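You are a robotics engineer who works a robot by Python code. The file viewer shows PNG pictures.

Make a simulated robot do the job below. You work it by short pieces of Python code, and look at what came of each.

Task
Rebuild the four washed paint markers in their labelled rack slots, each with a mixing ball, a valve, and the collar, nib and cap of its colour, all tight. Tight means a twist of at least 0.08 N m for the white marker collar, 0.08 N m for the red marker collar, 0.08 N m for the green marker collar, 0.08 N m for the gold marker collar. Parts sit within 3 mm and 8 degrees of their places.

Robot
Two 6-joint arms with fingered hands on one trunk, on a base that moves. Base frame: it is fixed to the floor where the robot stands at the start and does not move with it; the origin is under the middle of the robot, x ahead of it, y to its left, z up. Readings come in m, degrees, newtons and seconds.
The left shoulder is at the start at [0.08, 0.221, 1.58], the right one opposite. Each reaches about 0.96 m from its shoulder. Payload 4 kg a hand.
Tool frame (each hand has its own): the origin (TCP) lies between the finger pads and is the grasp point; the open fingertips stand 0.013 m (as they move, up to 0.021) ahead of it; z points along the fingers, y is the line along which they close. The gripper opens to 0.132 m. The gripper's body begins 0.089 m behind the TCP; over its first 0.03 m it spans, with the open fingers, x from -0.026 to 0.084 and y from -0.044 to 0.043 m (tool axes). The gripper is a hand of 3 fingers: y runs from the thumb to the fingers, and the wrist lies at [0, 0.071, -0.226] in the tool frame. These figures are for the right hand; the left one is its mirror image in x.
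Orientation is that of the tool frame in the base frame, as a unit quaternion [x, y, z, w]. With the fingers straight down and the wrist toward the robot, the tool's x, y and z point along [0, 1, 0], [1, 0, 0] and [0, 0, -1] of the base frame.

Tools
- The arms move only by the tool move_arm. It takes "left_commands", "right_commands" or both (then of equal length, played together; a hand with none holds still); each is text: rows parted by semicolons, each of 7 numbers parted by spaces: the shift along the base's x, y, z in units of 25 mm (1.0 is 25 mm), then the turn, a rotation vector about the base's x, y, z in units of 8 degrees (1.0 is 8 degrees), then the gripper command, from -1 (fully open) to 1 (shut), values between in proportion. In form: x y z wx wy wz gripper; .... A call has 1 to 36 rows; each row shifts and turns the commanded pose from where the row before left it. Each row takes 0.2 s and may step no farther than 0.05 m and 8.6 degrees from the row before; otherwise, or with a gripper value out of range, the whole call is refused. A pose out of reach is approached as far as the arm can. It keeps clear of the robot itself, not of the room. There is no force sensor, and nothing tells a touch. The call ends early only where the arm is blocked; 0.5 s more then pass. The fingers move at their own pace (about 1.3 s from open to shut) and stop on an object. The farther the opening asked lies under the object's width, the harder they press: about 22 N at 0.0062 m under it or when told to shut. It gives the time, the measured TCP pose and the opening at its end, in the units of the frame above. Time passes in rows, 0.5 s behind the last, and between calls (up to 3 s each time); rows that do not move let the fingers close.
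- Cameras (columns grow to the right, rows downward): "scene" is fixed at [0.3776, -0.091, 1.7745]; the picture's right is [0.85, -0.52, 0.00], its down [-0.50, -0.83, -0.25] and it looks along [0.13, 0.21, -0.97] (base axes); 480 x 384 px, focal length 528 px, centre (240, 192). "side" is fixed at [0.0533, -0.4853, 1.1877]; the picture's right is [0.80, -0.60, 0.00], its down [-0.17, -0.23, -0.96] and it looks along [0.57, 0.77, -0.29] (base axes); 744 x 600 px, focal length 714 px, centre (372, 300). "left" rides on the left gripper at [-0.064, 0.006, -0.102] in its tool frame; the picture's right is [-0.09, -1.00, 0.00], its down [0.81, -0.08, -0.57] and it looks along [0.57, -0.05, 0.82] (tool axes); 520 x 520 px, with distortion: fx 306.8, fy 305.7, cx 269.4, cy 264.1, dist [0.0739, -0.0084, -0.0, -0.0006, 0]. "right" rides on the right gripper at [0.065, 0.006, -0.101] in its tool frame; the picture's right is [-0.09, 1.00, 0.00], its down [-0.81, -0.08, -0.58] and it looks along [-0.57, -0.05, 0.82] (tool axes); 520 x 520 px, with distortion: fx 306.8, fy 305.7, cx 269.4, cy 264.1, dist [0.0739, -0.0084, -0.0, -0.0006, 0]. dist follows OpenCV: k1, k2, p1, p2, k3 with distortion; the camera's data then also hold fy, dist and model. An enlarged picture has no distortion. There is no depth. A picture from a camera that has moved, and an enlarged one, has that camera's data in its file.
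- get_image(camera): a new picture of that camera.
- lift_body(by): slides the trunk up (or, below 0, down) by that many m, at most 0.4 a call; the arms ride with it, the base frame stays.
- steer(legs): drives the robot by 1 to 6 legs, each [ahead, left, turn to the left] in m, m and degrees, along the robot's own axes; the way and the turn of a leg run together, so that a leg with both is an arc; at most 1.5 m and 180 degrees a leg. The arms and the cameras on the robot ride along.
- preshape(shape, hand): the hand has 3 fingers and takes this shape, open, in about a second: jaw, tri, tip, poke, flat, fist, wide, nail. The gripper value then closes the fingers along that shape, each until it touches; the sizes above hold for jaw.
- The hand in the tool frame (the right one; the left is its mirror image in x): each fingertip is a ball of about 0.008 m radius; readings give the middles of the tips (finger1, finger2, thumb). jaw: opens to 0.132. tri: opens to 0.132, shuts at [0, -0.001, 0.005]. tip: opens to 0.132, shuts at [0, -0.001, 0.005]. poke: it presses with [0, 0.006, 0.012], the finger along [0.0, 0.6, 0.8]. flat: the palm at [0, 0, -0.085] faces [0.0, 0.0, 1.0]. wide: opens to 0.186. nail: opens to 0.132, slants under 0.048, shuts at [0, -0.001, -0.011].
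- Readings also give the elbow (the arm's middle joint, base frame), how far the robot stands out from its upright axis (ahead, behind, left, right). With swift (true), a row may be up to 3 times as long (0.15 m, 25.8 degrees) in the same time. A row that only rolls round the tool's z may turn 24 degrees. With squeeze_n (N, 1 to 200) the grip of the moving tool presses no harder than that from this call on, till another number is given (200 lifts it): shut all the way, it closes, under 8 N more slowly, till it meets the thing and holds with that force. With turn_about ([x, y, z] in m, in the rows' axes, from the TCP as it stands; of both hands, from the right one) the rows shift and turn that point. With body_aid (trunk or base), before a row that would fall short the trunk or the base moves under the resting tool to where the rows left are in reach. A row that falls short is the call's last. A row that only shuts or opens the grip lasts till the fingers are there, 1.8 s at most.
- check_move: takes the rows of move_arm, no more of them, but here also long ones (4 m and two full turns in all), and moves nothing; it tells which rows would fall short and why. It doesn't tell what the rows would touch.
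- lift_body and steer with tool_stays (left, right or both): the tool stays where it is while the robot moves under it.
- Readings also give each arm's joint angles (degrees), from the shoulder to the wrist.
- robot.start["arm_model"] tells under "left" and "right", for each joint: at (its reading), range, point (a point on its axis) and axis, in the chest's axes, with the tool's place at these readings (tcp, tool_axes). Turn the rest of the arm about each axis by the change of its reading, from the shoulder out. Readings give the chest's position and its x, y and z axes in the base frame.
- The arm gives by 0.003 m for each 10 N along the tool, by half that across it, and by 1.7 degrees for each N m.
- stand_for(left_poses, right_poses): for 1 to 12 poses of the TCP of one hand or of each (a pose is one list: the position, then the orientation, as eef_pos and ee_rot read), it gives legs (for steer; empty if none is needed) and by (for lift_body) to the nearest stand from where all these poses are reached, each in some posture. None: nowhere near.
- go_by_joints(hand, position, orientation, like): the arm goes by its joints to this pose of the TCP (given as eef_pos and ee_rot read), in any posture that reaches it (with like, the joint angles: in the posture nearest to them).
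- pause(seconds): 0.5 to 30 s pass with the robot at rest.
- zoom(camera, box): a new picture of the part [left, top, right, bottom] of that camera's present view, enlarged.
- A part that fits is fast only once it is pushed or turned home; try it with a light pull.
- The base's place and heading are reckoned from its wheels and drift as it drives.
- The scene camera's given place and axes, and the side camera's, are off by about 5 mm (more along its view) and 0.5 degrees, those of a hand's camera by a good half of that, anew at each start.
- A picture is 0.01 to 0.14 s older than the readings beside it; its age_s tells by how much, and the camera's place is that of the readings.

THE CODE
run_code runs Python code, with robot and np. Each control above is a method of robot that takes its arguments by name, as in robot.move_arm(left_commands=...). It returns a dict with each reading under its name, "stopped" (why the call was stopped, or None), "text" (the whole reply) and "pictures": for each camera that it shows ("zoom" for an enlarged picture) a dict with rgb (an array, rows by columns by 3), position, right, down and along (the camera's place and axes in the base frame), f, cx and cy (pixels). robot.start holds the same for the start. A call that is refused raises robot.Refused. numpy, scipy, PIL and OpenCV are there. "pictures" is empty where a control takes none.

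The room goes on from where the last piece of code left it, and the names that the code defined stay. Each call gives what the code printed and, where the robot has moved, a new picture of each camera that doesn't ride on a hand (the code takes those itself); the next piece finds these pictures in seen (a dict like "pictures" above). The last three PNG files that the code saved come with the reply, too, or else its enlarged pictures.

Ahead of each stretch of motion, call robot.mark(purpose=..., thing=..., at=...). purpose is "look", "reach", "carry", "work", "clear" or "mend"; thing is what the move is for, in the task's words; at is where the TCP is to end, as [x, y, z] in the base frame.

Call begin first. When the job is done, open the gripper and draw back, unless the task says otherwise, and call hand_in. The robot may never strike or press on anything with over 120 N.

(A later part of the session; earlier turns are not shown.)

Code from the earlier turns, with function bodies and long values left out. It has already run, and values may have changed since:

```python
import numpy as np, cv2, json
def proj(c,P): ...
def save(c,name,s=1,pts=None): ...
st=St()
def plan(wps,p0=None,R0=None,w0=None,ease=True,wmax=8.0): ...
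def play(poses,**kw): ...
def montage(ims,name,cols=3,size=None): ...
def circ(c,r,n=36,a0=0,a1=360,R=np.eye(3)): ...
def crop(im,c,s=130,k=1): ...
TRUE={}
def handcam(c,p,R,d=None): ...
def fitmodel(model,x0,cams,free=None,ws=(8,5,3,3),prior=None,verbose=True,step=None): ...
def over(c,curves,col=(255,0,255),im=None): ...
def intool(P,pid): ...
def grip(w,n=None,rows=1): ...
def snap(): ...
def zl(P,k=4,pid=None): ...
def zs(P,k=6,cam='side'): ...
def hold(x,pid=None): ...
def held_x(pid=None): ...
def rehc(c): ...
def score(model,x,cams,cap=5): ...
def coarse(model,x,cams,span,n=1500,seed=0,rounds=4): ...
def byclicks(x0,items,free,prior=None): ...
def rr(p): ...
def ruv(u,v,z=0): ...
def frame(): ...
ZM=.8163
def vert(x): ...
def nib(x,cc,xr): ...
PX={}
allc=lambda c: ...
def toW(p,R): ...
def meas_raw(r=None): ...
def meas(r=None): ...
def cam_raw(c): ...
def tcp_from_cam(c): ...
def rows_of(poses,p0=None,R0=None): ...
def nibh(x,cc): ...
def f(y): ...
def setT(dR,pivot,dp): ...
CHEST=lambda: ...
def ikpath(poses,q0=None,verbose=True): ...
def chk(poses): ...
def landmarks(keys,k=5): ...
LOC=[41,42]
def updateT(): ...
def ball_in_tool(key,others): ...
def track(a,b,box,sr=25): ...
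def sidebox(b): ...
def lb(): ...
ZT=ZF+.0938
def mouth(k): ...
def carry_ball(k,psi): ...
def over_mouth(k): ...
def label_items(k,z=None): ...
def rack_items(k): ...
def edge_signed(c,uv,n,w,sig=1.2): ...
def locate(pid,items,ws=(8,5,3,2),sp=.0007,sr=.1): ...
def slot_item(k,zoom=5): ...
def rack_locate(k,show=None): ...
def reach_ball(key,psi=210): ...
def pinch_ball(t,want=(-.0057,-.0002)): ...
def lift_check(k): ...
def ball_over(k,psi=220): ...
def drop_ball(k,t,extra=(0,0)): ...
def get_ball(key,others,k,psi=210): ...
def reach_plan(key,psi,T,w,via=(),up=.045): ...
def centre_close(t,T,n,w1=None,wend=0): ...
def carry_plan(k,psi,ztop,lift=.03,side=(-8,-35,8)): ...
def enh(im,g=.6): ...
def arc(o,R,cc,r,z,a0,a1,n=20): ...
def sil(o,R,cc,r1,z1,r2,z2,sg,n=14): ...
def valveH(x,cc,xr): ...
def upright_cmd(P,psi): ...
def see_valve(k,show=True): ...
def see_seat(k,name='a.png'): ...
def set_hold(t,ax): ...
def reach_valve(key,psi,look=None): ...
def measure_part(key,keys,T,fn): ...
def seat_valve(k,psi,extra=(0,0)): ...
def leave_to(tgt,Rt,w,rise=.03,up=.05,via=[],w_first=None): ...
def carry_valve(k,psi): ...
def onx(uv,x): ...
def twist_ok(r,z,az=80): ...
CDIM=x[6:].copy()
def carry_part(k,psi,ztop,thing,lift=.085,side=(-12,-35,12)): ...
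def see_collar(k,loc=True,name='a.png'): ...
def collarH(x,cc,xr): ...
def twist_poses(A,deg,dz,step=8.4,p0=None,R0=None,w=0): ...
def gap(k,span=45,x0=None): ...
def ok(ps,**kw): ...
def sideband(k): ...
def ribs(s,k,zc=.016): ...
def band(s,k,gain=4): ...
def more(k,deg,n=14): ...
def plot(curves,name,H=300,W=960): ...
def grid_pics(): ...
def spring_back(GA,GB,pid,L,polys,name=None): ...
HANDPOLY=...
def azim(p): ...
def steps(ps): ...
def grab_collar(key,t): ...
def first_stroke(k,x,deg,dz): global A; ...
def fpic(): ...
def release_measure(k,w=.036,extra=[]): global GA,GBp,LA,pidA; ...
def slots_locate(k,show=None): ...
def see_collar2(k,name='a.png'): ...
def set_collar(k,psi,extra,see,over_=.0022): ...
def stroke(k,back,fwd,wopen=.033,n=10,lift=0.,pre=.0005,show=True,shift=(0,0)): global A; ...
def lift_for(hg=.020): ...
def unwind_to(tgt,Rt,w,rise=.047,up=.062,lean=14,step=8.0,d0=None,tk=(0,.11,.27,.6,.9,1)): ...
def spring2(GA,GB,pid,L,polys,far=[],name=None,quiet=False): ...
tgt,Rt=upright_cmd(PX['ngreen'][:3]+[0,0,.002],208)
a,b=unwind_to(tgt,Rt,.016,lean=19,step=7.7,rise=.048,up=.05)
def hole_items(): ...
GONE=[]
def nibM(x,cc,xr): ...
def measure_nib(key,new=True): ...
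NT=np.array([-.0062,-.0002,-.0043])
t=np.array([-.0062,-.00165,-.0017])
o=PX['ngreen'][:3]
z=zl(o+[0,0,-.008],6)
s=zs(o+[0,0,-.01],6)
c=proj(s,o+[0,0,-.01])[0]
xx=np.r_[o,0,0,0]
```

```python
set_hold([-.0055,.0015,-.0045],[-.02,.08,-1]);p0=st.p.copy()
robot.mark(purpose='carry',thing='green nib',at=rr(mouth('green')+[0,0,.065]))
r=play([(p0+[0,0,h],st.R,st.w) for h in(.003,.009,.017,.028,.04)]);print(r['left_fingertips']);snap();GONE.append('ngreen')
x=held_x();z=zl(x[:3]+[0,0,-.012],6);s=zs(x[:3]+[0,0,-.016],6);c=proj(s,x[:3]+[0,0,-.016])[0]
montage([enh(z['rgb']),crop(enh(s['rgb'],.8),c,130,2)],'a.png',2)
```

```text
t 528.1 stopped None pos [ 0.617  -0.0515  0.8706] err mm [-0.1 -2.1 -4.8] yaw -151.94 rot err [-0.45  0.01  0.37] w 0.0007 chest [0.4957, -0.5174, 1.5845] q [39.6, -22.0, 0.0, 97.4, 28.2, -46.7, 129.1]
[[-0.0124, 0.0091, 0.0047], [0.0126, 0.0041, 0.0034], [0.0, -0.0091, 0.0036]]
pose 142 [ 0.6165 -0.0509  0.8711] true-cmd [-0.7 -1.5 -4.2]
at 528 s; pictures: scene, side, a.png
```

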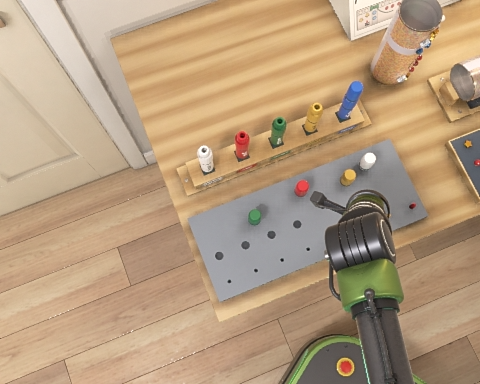

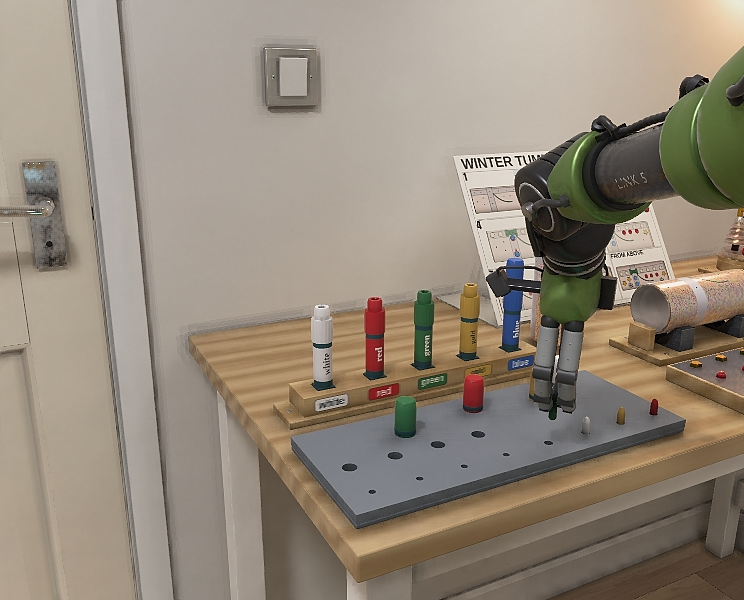

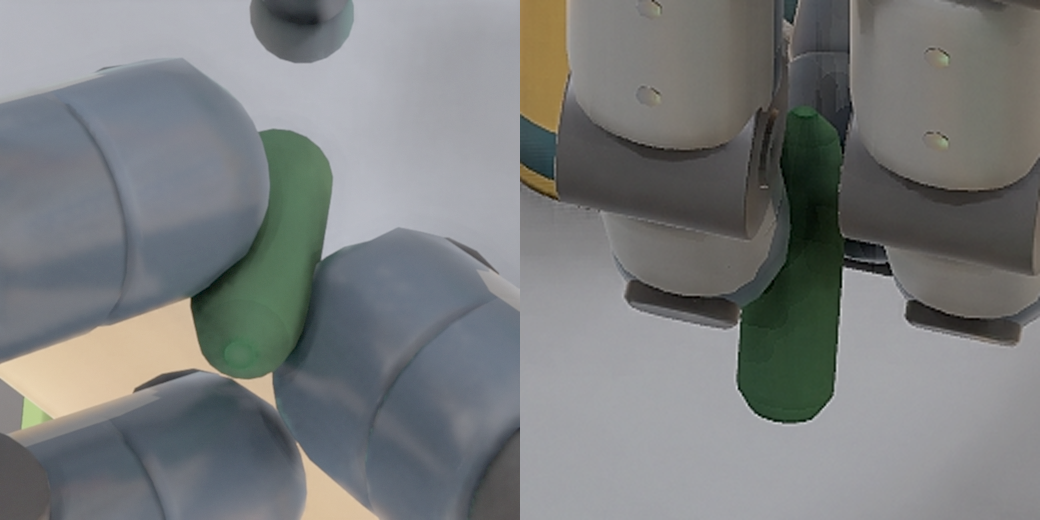

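```python
def nibH(x,cc,xr):
    o,R=vert(x);r0,z1,z2,r2,r1=x[6:11]
    if cc['name']=='left':
        return [arc(o,R,cc,r0,0,0,340,18),arc(o,R,cc,r1,-.0023,-50,50,12),arc(o,R,cc,r1,-.0023,140,220,12),sil(o,R,cc,.0042,-.017,.0042,z1,-1),arc(o,R,cc,.0042,z1,-80,5,16)]
    return [sil(o,R,cc,.0042,-.021,.0042,z1+.0005,1,10),sil(o,R,cc,.0042,-.018,.0042,z1+.0005,-1,12),arc(o,R,cc,r2,z2,-50,50,14)]
locate(st.pid,hole_items(),ws=(12,8,5,3,2));z=rehc(z)
x0=np.r_[held_x(),.001,-.0265,-.028,.0032,.0033];x0[5]=0
sp=lambda u,v:(np.floor(c[0])-130+(u-520+.5)/2-.5,np.floor(c[1])-130+(v+.5)/2-.5)
x0=byclicks(x0,[(z,lambda x,c:x[:3],(240,353)),(z,lambda x,c:sil(*vert(x),c,.0042,-.017,.0042,x[7],-1)[-1],(332,178)),(s,lambda x,c:x[:3],sp(806,112)),(s,lambda x,c:arc(*vert(x),c,x[9],x[8],0,1,2)[0],sp(785,422)),(s,lambda x,c:sil(*vert(x),c,.0042,-.017,.0042,x[7],-1)[-1],sp(738,383))],[0,1,2,3,4,7,8],prior=[.003,.003,.003,20,20,1,1,.002,.002,1,1])
print(np.round(x0,4))
x=fitmodel(nibH,x0,[z,s],free=[0,1,2,3,4,6,7,8,9,10],ws=(6,4,3,2),prior=[.002,.002,.002,10,10,1,.0003,.001,.001,.0007,.0003]);print(np.round(x,5));hold(x);print(np.round(st.ht*1e3,2),np.round(st.hR[:,2],3))
montage([over(z,nibH(x,z,x),im=enh(z['rgb'])),crop(over(s,nibH(x,s,x),im=enh(s['rgb'],.8)),c,130,2)],'a.png',2)
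```

```text
locate 142 [ 0.29  0.31 -0.13] [ 0.01 -0.01 -0.01] med 0.59 inl 0.69 n 13 true-cmd [-0.38 -1.19 -4.36] [-0.48  0.01  0.36]
[ 0.6134 -0.0479  0.8744  1.6292 -1.6312  0.      0.001  -0.0275 -0.0287  0.0032  0.0033]
    left n 69 / 72 med 0.14 inl 0.94
    side n 35 / 36 med 0.21 inl 0.94
[ 0.6134 -0.0479  0.8749  1.6477 -1.9863  0.      0.001  -0.0267 -0.0295  0.0031  0.003 ]
[-4.01  1.91 -3.76] [-0.014  0.091 -0.996]
at 528 s; pictures: a.png
```

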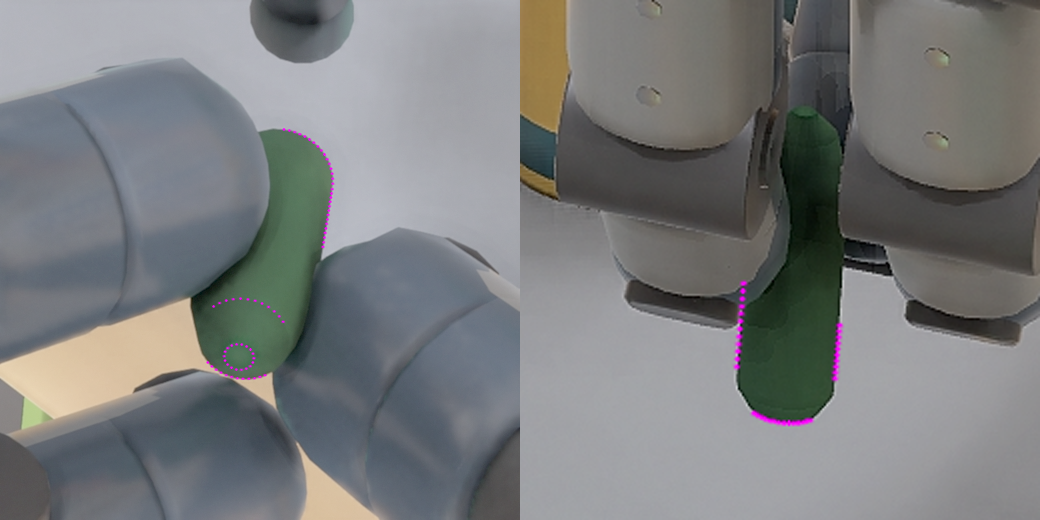

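```python
NDIM=x[6:].copy();NL=-NDIM[2];ZC=ZT-.0118+.0002+.042
def colTop(x,cc,xr):
    o=x[:3];R=np.eye(3);rt,rh,ru,zs1,rs,rl,rb,zb=CDIM
    if cc['name']=='left': return [arc(o,R,cc,rt,0,-60,60),arc(o,R,cc,ru,zs1,-55,55),arc(o,R,cc,rs,zs1,-60,60),arc(o,R,cc,rb,zb,-40,40)]
    return [arc(o,R,cc,rt,0,-50,50),arc(o,R,cc,rs,zs1,-50,50),sil(o,R,cc,.00905,-.006,.00905,-.012,1,10),sil(o,R,cc,.00905,-.006,.00905,-.012,-1,10),sil(o,R,cc,rl,-.022,rl,-.038,1),sil(o,R,cc,rl,-.022,rl,-.038,-1)]
def see_nib(k,name='a.png'):
    snap();rack_locate(k)
    x=held_x();x[5]=0;x=np.r_[x,NDIM];z=zl(x[:3]+[0,0,-.028],4.5);s=zs(x[:3]+[0,0,-.035],6)
    x=fitmodel(nibH,x,[z,s],free=[0,1,2,3,4],ws=(10,6,3,2),prior=[.002,.002,.001,5,5]+[1]*6);hold(x)
    C=fitmodel(colTop,np.r_[mouth(k)[:2],ZC],[z,s],ws=(8,5,3,2),prior=[.001,.001,.0005])
    o,R=vert(x);tip=o+R@[0,0,-NL];print('nib',np.round(x[:5],4),'collar-nominal',np.round((C-np.r_[mouth(k)[:2],ZC])*1e3,2),'foot-hole mm',np.round((tip-C)*1e3,2),'ht',np.round(st.ht*1e3,2),np.round(st.hR[:,2],3))
    c=proj(s,x[:3]+[0,0,-.028])[0]
    montage([over(z,colTop(C,z,C),(255,255,0),over(z,nibH(x,z,x),im=enh(z['rgb']))),crop(over(s,colTop(C,s,C),(255,255,0),over(s,nibH(x,s,x),im=enh(s['rgb'],.8))),c,130,2)],name,2)
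    return x,tip,C
def carry_nib(k,psi,first=[]):
    tgt,Rt=upright_cmd(np.r_[mouth(k)[:2],ZC+.003+NL],psi)
    ps=plan(first+[dict(p=tgt+ruv(0,-38,12),R=Rt,v=.04,r=.025),dict(p=tgt+[0,0,.006],v=.02,r=.005),dict(p=tgt,v=.008)]);ps+=[ps[-1]]
    if not ok(ps): return
    robot.mark(purpose='carry',thing=k+' nib',at=rr(tgt));r=play(ps);print(r['left_fingertips']);return r
st.off=np.array([.0002,-.0008,-.0046])
r=carry_nib('green',222,[dict(p=st.p+[0,.012,.04],v=.022,r=.025)])
if r: x,tip,C=see_nib('green')
```

```text
t 530.8 stopped None pos [0.6188 0.1652 0.961 ] err mm [-2.3 -0.8 -6.7] yaw -138.24 rot err [-0.23 -0.05  0.06] w 0.0007 chest [0.4976, -0.5159, 1.5821] q [50.1, 6.3, 0.0, 86.3, 19.6, -63.2, 142.6]
[[-0.0124, 0.0091, 0.0047], [0.0126, 0.0041, 0.0034], [0.0, -0.0091, 0.0036]]
pose 143 [0.6184 0.1658 0.9608] true-cmd [-2.6 -0.2 -6.8]
locate 143 [ 1.15 -0.66 -0.02] [-0.03 -0.05  0.03] med 0.13 inl 0.86 n 77 true-cmd [-1.48 -0.86 -6.87] [-0.28  0.02  0.1 ]
    left n 63 / 72 med 0.38 inl 0.73
    side n 35 / 36 med 0.30 inl 0.80
    left n 75 / 80 med 0.31 inl 0.83
    side n 61 / 88 med 0.44 inl 0.74
nib [0.6162 0.1665 0.9636 1.7912 1.4789] collar-nominal [0.4  0.18 0.77] foot-hole mm [-2.35  0.2  -1.08] ht [-3.31  1.78 -2.7 ] [ 0.026  0.093 -0.995]
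at 531 s; pictures: scene, side, a.png
```

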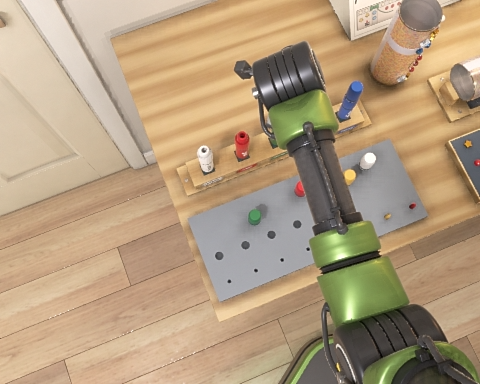

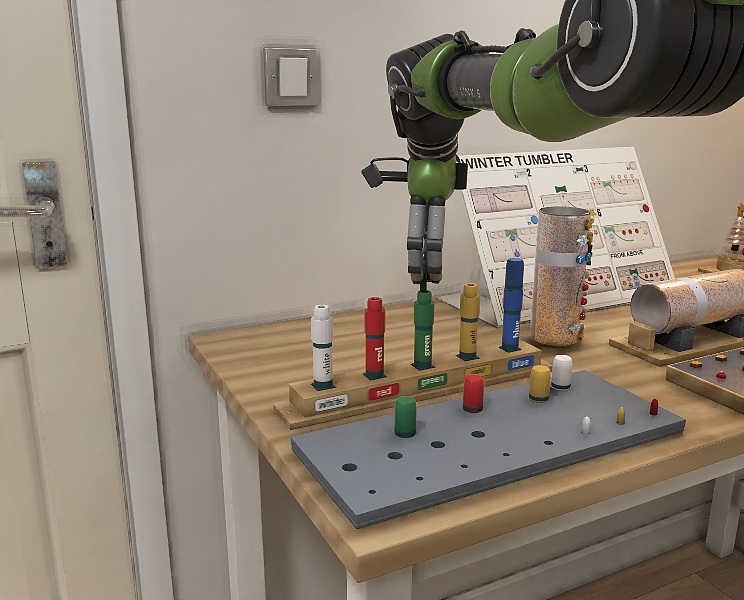

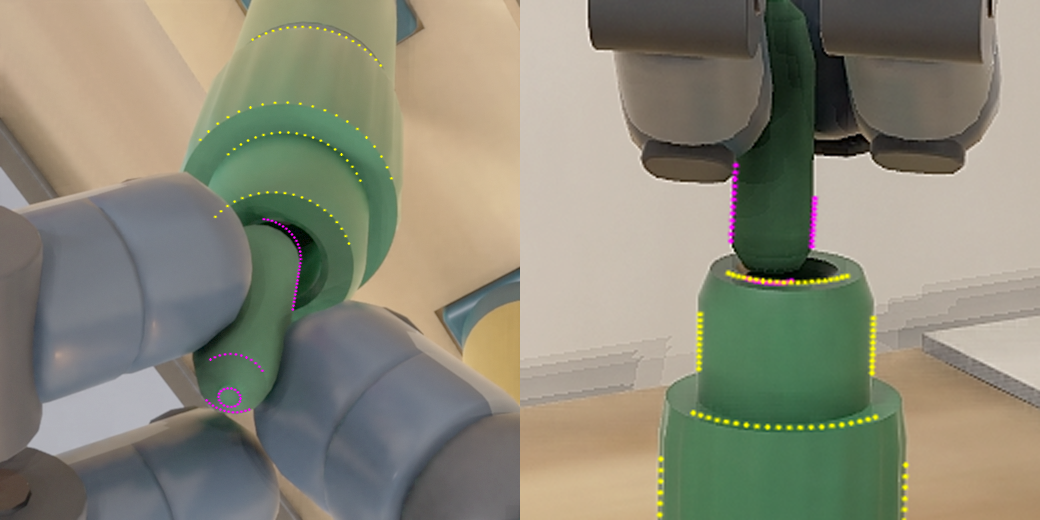

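```python
def nibH(x,cc,xr):
    o,R=vert(x);r0,z1,z2,r2,r1=x[6:11];h=xr[2]-NL-ZC
    if cc['name']=='left':
        cv=[arc(o,R,cc,r0,0,0,340,18),arc(o,R,cc,r1,-.0023,-50,50,12),arc(o,R,cc,r1,-.0023,140,220,12)]
        if h>-.009: cv.append(sil(o,R,cc,.0042,-.017,.0042,max(z1,-NL-h+.0005),-1))
        if h>-.001: cv.append(arc(o,R,cc,.0042,z1,-80,5,16))
        return cv
    zl_=max(z1+.0005,-NL-h+.001);cv=[]
    if zl_<-.0225: cv+=[sil(o,R,cc,.0042,-.021,.0042,zl_,1,10),sil(o,R,cc,.0042,-.018,.0042,zl_,-1,12)]
    if h>.002: cv.append(arc(o,R,cc,r2,z2,-50,50,14))
    return cv or [sil(o,R,cc,.0042,-.008,.0042,-.012,1,6)]
def see_nib(k,name='a.png',fit=True):
    snap();rack_locate(k)
    x=held_x();x[5]=0;x=np.r_[x,NDIM];m=np.r_[mouth(k)[:2],ZC];z=zl(m+[0,0,.006],4.5);s=zs(m,6)
    if fit: x=fitmodel(nibH,x,[z,s],free=[0,1,2,3,4],ws=(10,6,3,2),prior=[.002,.002,.0003,4,4]+[1]*6);hold(x)
    C=fitmodel(colTop,m,[z,s],free=[0,1],ws=(6,4,3,2),prior=[.001,.001,.0005])
    o,R=vert(x);tip=o+R@[0,0,-NL];print('nib',np.round(x[:5],4),'collar-nominal',np.round((C-m)*1e3,2),'foot-hole mm',np.round((tip-C)*1e3,2),'ht',np.round(st.ht*1e3,2),np.round(st.hR[:,2],3))
    c=proj(s,m+[0,0,.006])[0]
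    montage([over(z,colTop(C,z,C),(255,255,0),over(z,nibH(x,z,x),im=enh(z['rgb']))),crop(over(s,colTop(C,s,C),(255,255,0),over(s,nibH(x,s,x),im=enh(s['rgb'],.8))),c,130,2)],name,2)
    return x,tip,C
st.ht[2]=-.0036;p1=st.p+[.0021,-.0002,0]
robot.mark(purpose='work',thing='green nib',at=rr(p1-[0,0,.014]))
r=play([(p1+[0,0,h],st.R,st.w) for h in(.0006,.0003,-.0015,-.004,-.006,-.006)]);print(r['left_fingertips'])
x,tip,C=see_nib('green')
```

```text
t 532.3 stopped None pos [0.6243 0.166  0.9569] err mm [ 1.1  0.2 -4.8] yaw -138.24 rot err [-0.23 -0.05  0.06] w 0.0007 chest [0.4976, -0.516, 1.5822] q [49.6, 6.4, 0.0, 85.6, 19.5, -62.4, 142.9]
[[-0.0124, 0.0091, 0.0047], [0.0126, 0.0041, 0.0034], [0.0, -0.0091, 0.0036]]
pose 144 [0.6231 0.1656 0.957 ] true-cmd [-0.  -0.2 -4.7]
locate 144 [ 0.04 -0.95 -0.35] [-0.04  0.01  0.03] med 0.14 inl 0.92 n 107 true-cmd [-0.   -1.11 -5.01] [-0.32  0.06  0.17]
    left n 51 / 56 med 0.20 inl 0.82
    side n 19 / 22 med 0.22 inl 1.00
    left n 55 / 80 med 0.93 inl 0.42
    side n 87 / 88 med 0.35 inl 0.69
nib [0.6193 0.1666 0.9609 1.1523 0.5642] collar-nominal [ 0.9  -0.07  0.  ] foot-hole mm [ 0.7   0.21 -3.11] ht [-4.06  1.91 -4.03] [ 0.007  0.098 -0.995]
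at 532 s; pictures: scene, side, a.png
```

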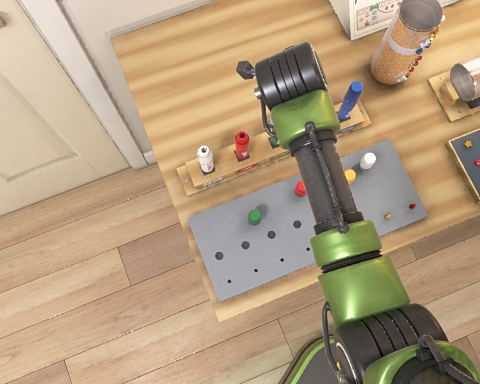

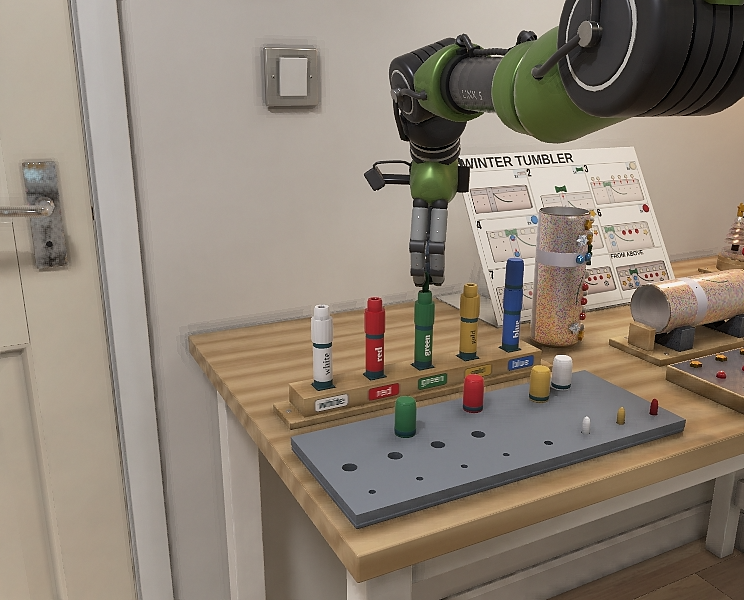

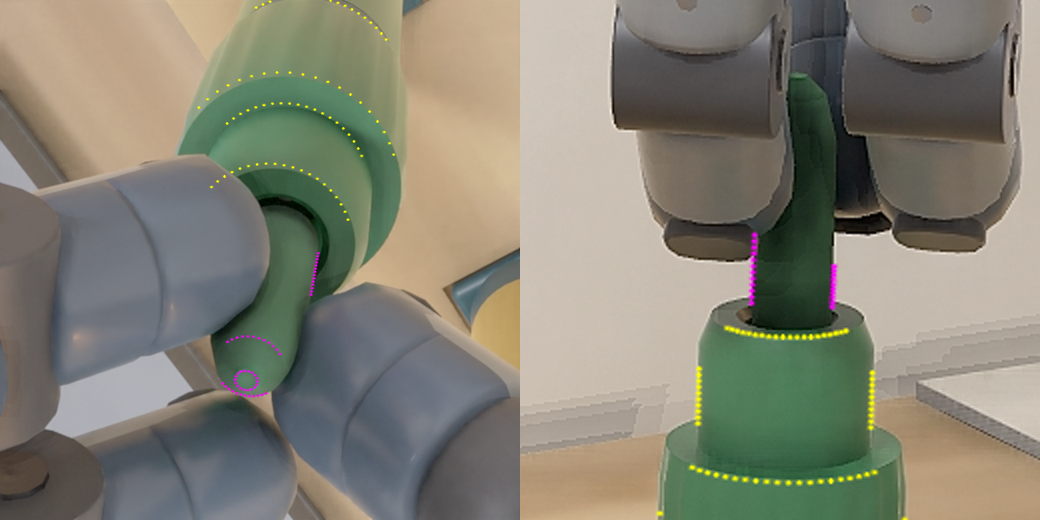

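```python
p1=st.p+[-.0009,0,0]
r=play([(p1+[0,0,h],st.R,st.w) for h in(-.002,-.005,-.008,-.0095,-.0095)]);print(r['left_fingertips'])
x,tip,C=see_nib('green')
```

```text
t 533.4 stopped None pos [0.6235 0.1654 0.9484] err mm [ 1.2 -0.4 -3.8] yaw -138.24 rot err [-0.23 -0.05  0.06] w 0.0008 chest [0.4976, -0.5161, 1.5822] q [49.7, 6.6, 0.0, 83.9, 19.8, -61.0, 142.2]
[[-0.0124, 0.0091, 0.0047], [0.0126, 0.0041, 0.0034], [0.0, -0.0091, 0.0036]]
pose 145 [0.6228 0.1658 0.9482] true-cmd [ 0.6  0.1 -4. ]
locate 145 [-0.09 -0.68 -0.13] [-0.03  0.    0.02] med 0.25 inl 0.88 n 77 true-cmd [ 0.52 -0.59 -4.08] [-0.25  0.04  0.14]
    left n 38 / 42 med 0.34 inl 0.87
    side n 6 / 6 med 0.06 inl 1.00
    left n 35 / 80 med 0.75 inl 0.57
    side n 87 / 88 med 0.41 inl 0.70
nib [ 0.6187  0.1678  0.9533 -0.2103  0.0207] collar-nominal [0.51 0.15 0.  ] foot-hole mm [  0.73   0.46 -10.72] ht [-4.74  1.76 -5.01] [-0.018  0.088 -0.996]
at 533 s; pictures: scene, side, a.png
```

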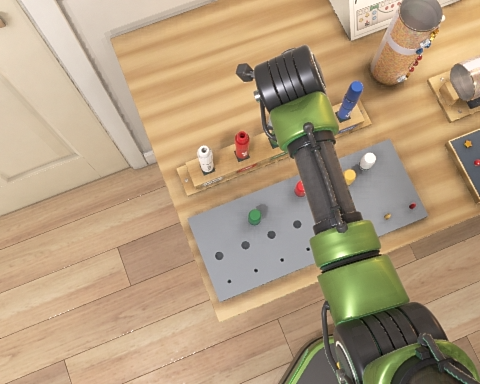

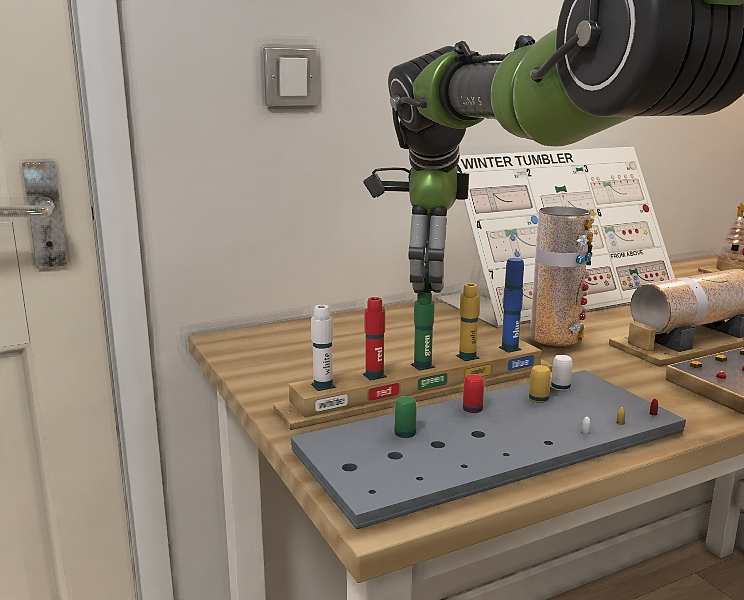

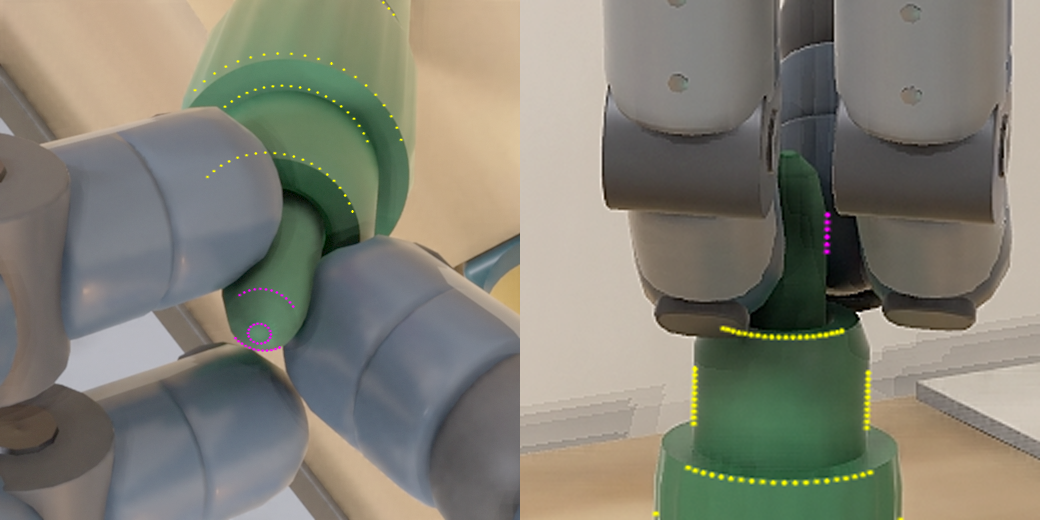

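```python
def nib_top(k,guess,cam_s=None):
    """height of the nib's tip above the collar, side camera"""
    m=np.r_[mouth(k)[:2],ZC];s=zs(m,6);C=fitmodel(colTop,m,[s],free=[0,1],ws=(6,4,3,2),prior=[.001,.001,.0005],verbose=False)
    c=proj(s,m+[0,0,.006])[0];im=enh(s['rgb'],.8).copy()
    im=crop(im,c,130,2).copy()
    for h in range(0,25,2):
        u,v=(proj(s,C+[0,0,h*1e-3])[0]-np.floor(c)+130)*2+.5;cv2.line(im,(int(u-8),int(v)),(int(u+8),int(v)),(255,255,0),1);cv2.putText(im,str(h),(int(u+50),int(v+4)),0,.4,(255,255,0),1)
    return im
robot.mark(purpose='clear',thing='green nib',at=rr(st.p))
r=grip(.014);snap();z=zl(np.r_[mouth('green')[:2],ZC+.006],4.5)
montage([enh(z['rgb']),nib_top('green',0)],'a.png',2)
```

```text
t 534.5 stopped None pos [0.6227 0.1659 0.9479] err mm [ 0.4  0.1 -4.3] yaw -138.24 rot err [-0.23 -0.05  0.06] w 0.0133 chest [0.4976, -0.5159, 1.5821] q [49.7, 6.5, 0.0, 83.9, 19.8, -61.0, 142.2]
pose 146 [0.6225 0.1656 0.948 ] true-cmd [ 0.3 -0.1 -4.1]
at 534 s; pictures: scene, side, a.png
```

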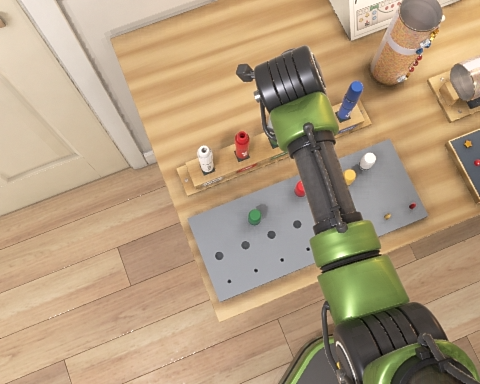

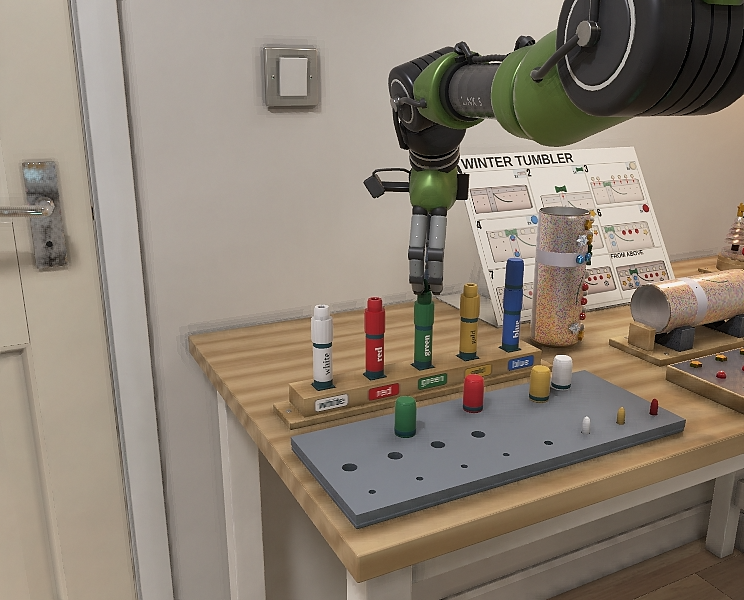

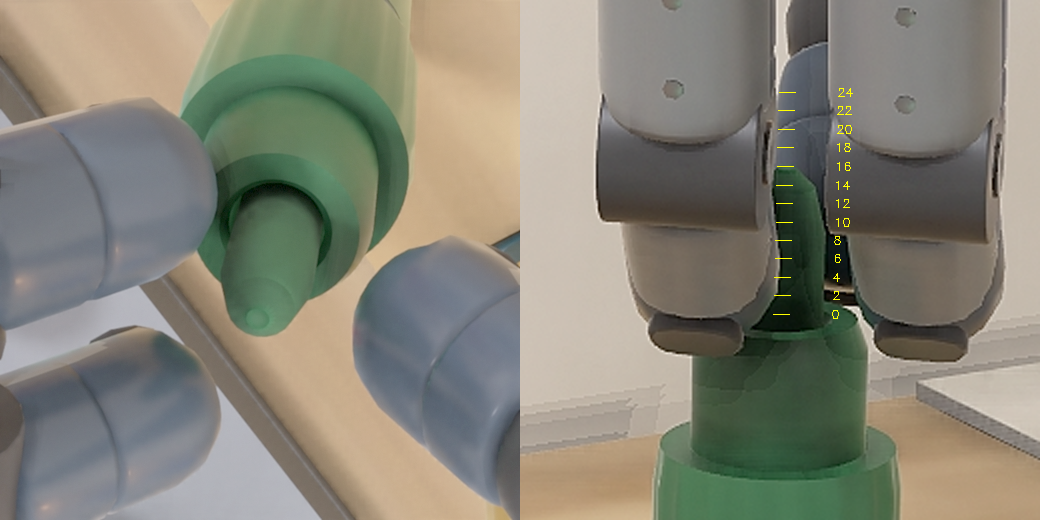

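```python
rack_locate('green');z=rehc(z)
def nibtip_fit(z,k,h):
    x0=np.r_[mouth(k)[:2],ZC+h,0,0,0,NDIM]
    M=lambda x,cc,xr:[arc(*vert(x),cc,x[6],0,0,340,18),arc(*vert(x),cc,x[10],-.0023,-50,50,12),arc(*vert(x),cc,x[10],-.0023,140,220,12)]
    x0=coarse(lambda x,cc,xr:M(x,cc,xr),x0,[z],[.002,.002],n=300)
    x=fitmodel(M,x0,[z],free=[0,1],ws=(4,3,2),verbose=False);return x,M(x,z,x)
xn,cv=nibtip_fit(z,'green',.0157);t=intool(xn[:3],st.pid);print(np.round(xn[:3]-np.r_[mouth('green')[:2],ZC],4),np.round(t*1e3,2))
save(over(z,cv,im=enh(z['rgb'])),'a.png')
```

```text
locate 146 [ 0.19 -0.52 -0.13] [-0.02 -0.01  0.02] med 0.12 inl 0.87 n 75 true-cmd [ 0.48 -0.67 -4.26] [-0.32  0.02  0.14]
[ 0.0014 -0.0005  0.0157] [-3.75  2.1  -2.07]
at 534 s; pictures: a.png
```

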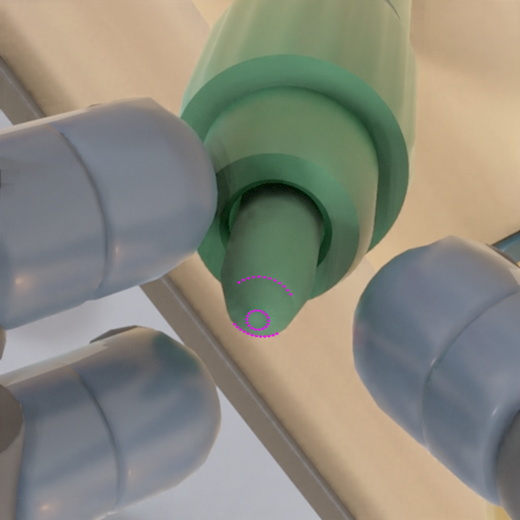

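```python
NP=np.array([-.0057,.0005,.0025]);t=np.array([-.0045,.0018,-.0021])
robot.mark(purpose='work',thing='green nib',at=rr(st.p))
r=centre_close(t,NP,7,w1=.011,wend=.0005)
snap();z0=zl(np.r_[mouth('green')[:2],ZC+.006],4.5);i0=nib_top('green',0)
montage([enh(z0['rgb']),i0],'a.png',2)
```

```text
shift [ 0.19 -1.53  4.68]
t 535.8 stopped None pos [0.6229 0.1645 0.9523] err mm [ 0.5  0.3 -4.5] yaw -138.24 rot err [-0.23 -0.05  0.06] w 0.0003 chest [0.4975, -0.5161, 1.5821] q [49.6, 6.3, 0.0, 84.9, 19.7, -61.6, 142.6]
[[-0.012, 0.0083, 0.0064], [0.0122, 0.0059, 0.0039], [-0.0002, -0.0084, 0.0039]]
pose 147 [0.6225 0.1644 0.9522] true-cmd [ 0.1  0.1 -4.6]
at 536 s; pictures: scene, side, a.png
```

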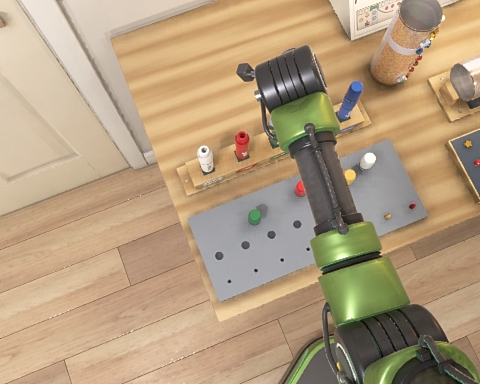

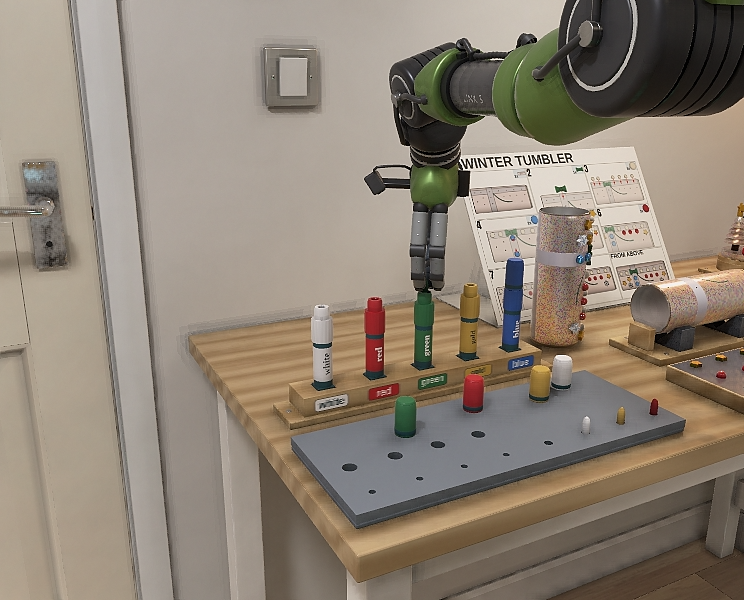

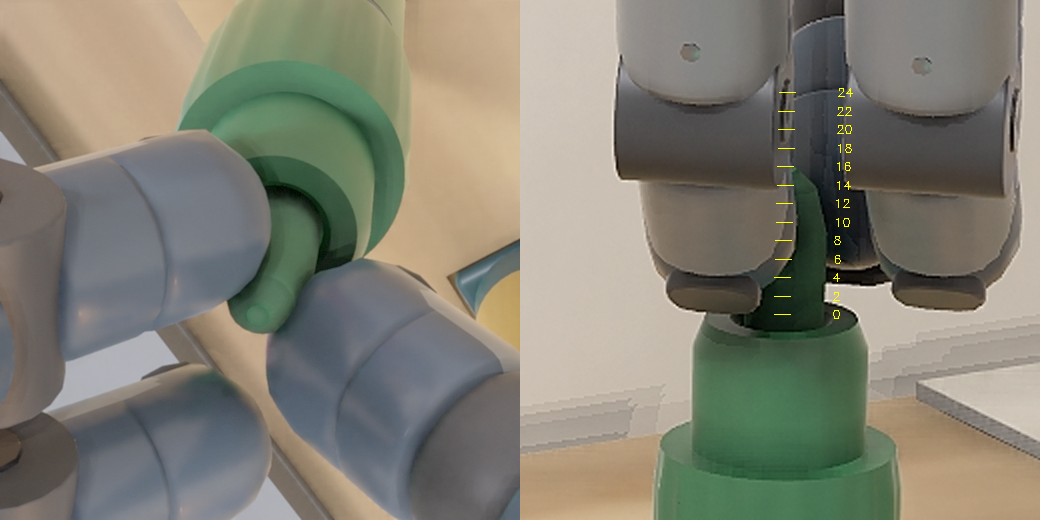

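```python
p1=st.p.copy()
r=play([(p1+[0,0,h],st.R,st.w) for h in(-.002,-.004,-.006,-.006)]);print(r['left_fingertips'])
snap();rack_locate('green');z1=zl(np.r_[mouth('green')[:2],ZC+.006],4.5);i1=nib_top('green',0)
montage([enh(z1['rgb']),i1],'a.png',2)
```

```text
t 536.7 stopped None pos [0.6219 0.1645 0.9491] err mm [-0.5  0.3 -1.7] yaw -138.14 rot err [0.08 0.07 0.15] w 0.0003 chest [0.4971, -0.5164, 1.5847] q [49.7, 6.4, 0.0, 84.2, 19.8, -60.9, 142.2]
[[-0.0116, 0.0093, 0.0063], [0.0119, 0.0044, 0.0033], [0.0001, -0.007, 0.0022]]
pose 148 [0.6216 0.1645 0.9496] true-cmd [-0.8  0.2 -1.2]
locate 148 [ 0.77 -0.32 -0.12] [-0.01 -0.03  0.01] med 0.12 inl 0.88 n 76 true-cmd [-0.03 -0.09 -1.36] [-0.01  0.07  0.16]
at 537 s; pictures: scene, side, a.png
```

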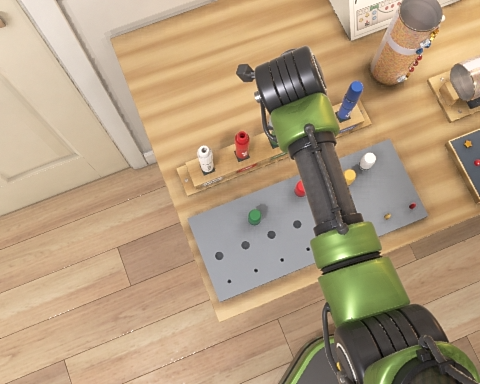

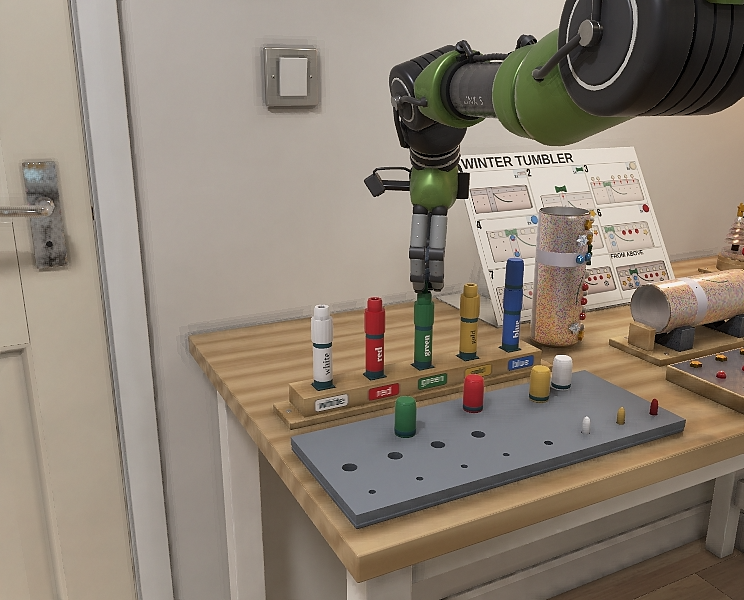

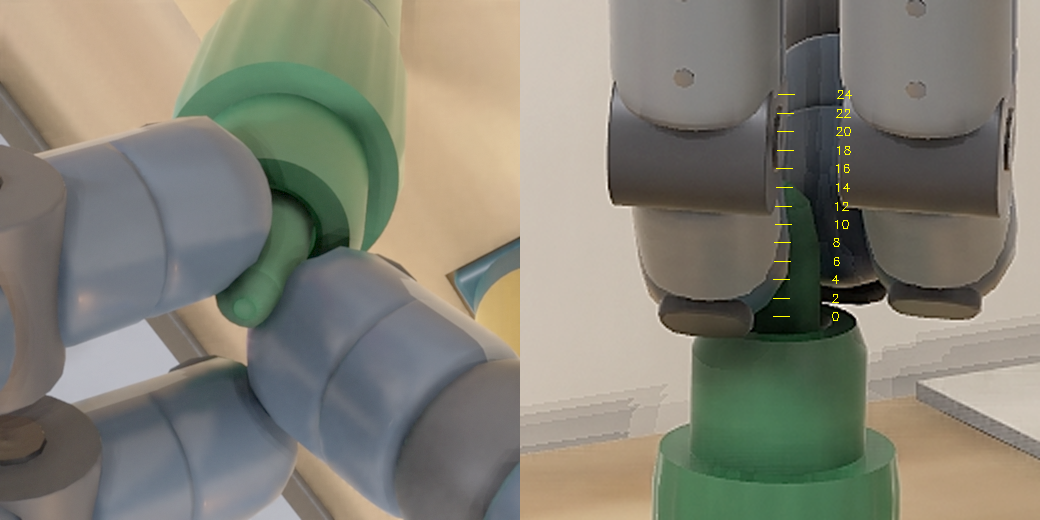

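```python
r=play([(p1+[0,0,h],st.R,st.w) for h in(-.0075,-.009,-.009)]);print(r['left_fingertips'])
snap();rack_locate('green');z2=zl(np.r_[mouth('green')[:2],ZC+.006],4.5);i2=nib_top('green',0)
montage([enh(z2['rgb']),i2],'a.png',2)
```

```text
t 537.6 stopped None pos [0.6219 0.1655 0.9479] err mm [-0.5  1.3  0.1] yaw -138.14 rot err [0.08 0.07 0.15] w 0.0003 chest [0.4953, -0.5185, 1.5841] q [49.6, 6.6, 0.0, 83.7, 19.7, -60.6, 142.1]
[[-0.0116, 0.0093, 0.0063], [0.0119, 0.0044, 0.0033], [0.0001, -0.007, 0.0022]]
pose 149 [0.6215 0.1648 0.9481] true-cmd [-0.9  0.5  0.3]
locate 149 [ 1.    0.16 -0.08] [ 0.01 -0.04  0.01] med 0.15 inl 0.87 n 75 true-cmd [0.11 0.71 0.23] [0.1  0.09 0.16]
at 538 s; pictures: scene, side, a.png
```

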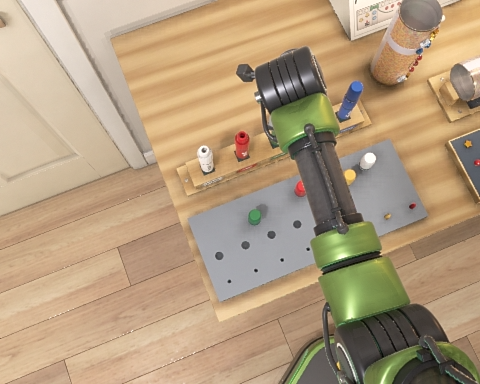

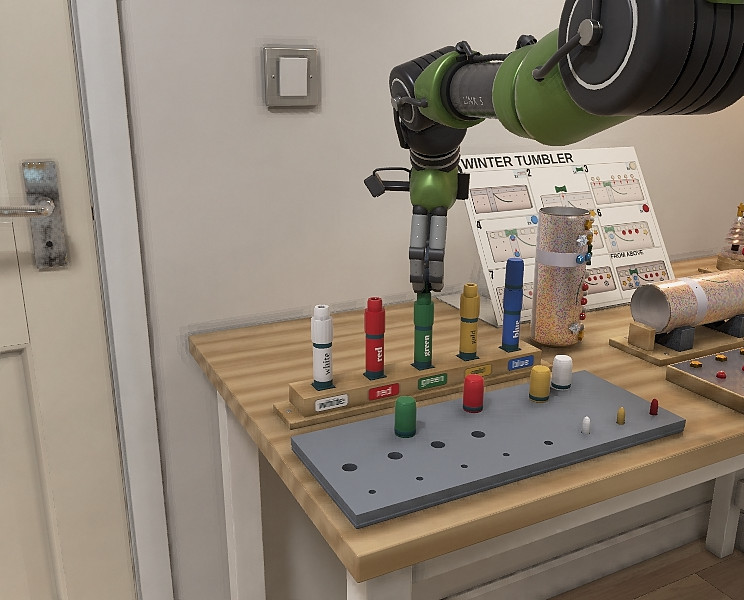

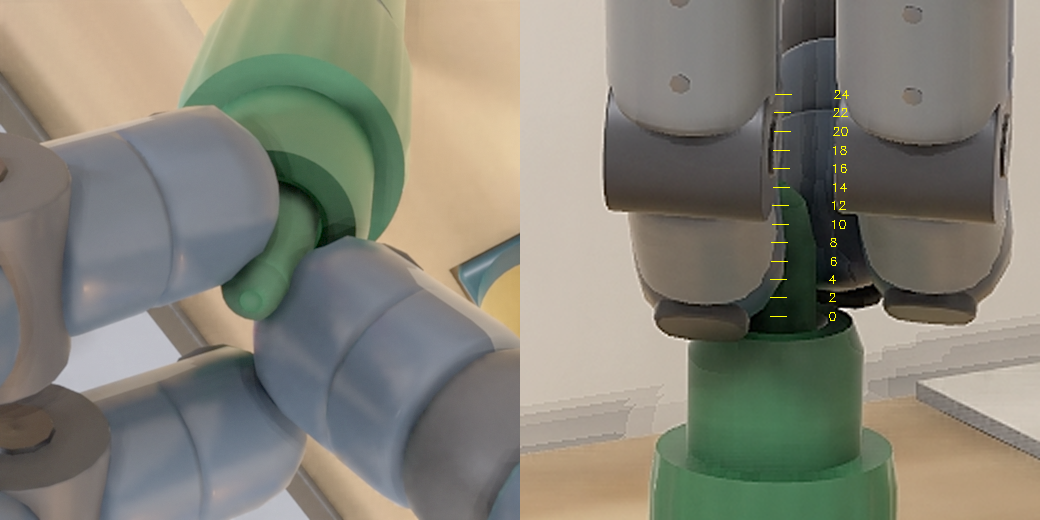

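```python
def rise_of(k):
    st.g=.0002;m=mouth(k);s=zs(m+[0,0,-.008],6);I=np.eye(3)
    mb=lambda x,cc,xr:[arc(x[:3],I,cc,.0115,-.0178,-60,60),arc(x[:3],I,cc,.0127,-.0116,-50,50),sil(x[:3],I,cc,.0115,-.022,.0115,-.034,1),sil(x[:3],I,cc,.0115,-.022,.0115,-.034,-1)]
    x0=max([m+[0,0,h] for h in np.arange(-.0005,.006,.0003)],key=lambda y:score(mb,y,[s]))
    xb=fitmodel(mb,x0,[s],[0,1,2],ws=(8,5,3),prior=[.001,.001,.001],verbose=False);print(k,'barrel offset mm',np.round((xb-m)*1e3,2));return xb-m
r=play([(p1+[0,0,h],st.R,st.w) for h in(-.005,-.002,-.0003,-.0003)]);print(r['left_fingertips'])
snap();z3=zl(np.r_[mouth('green')[:2],ZC+.006],4.5);i3=nib_top('green',0);rise_of('green')
montage([enh(z3['rgb']),i3],'a.png',2)
```

```text
t 538.6 stopped None pos [0.6218 0.1644 0.9519] err mm [-0.6  0.2 -4.6] yaw -138.14 rot err [-0.18  0.06  0.17] w 0.0003 chest [0.4968, -0.5169, 1.5834] q [49.6, 6.4, 0.0, 84.8, 19.6, -61.7, 142.6]
[[-0.0116, 0.0093, 0.0063], [0.0119, 0.0044, 0.0033], [0.0003, -0.007, 0.0045]]
pose 150 [0.6217 0.1646 0.9516] true-cmd [-0.7  0.4 -4.9]
green barrel offset mm [0.27 0.18 0.5 ]
at 539 s; pictures: scene, side, a.png
```

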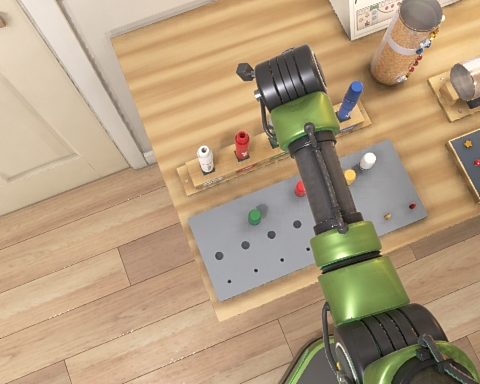

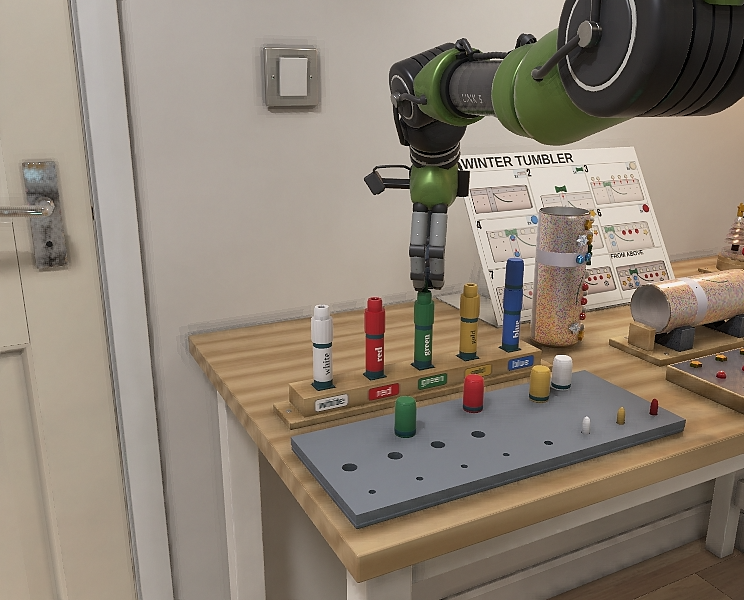

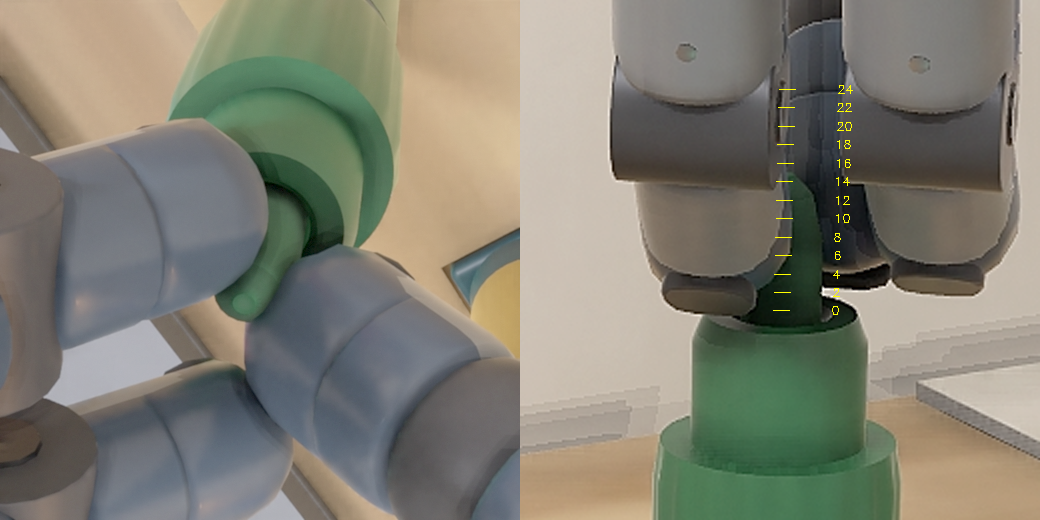

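```python
r=play([(p1+[0,0,h],st.R,st.w) for h in(.0014,.0014)])
snap();z3=zl(np.r_[mouth('green')[:2],ZC+.006],4.5);rise_of('green')
s=zs(np.r_[mouth('green')[:2],ZC],6);c=proj(s,np.r_[mouth('green')[:2],ZC+.006])[0]
montage([enh(z3['rgb']),crop(enh(s['rgb'],.8),c,130,2)],'a.png',2)
```

```text
t 539.5 stopped None pos [0.6232 0.1642 0.953 ] err mm [ 0.8 -0.  -5.2] yaw -138.14 rot err [-0.18  0.06  0.17] w 0.0003 chest [0.4967, -0.517, 1.5834] q [49.6, 6.3, 0.0, 85.1, 19.6, -61.9, 142.7]
pose 151 [0.6229 0.1641 0.9531] true-cmd [ 0.5 -0.2 -5.1]
green barrel offset mm [ 0.53 -0.    2.08]
at 540 s; pictures: scene, side, a.png
```

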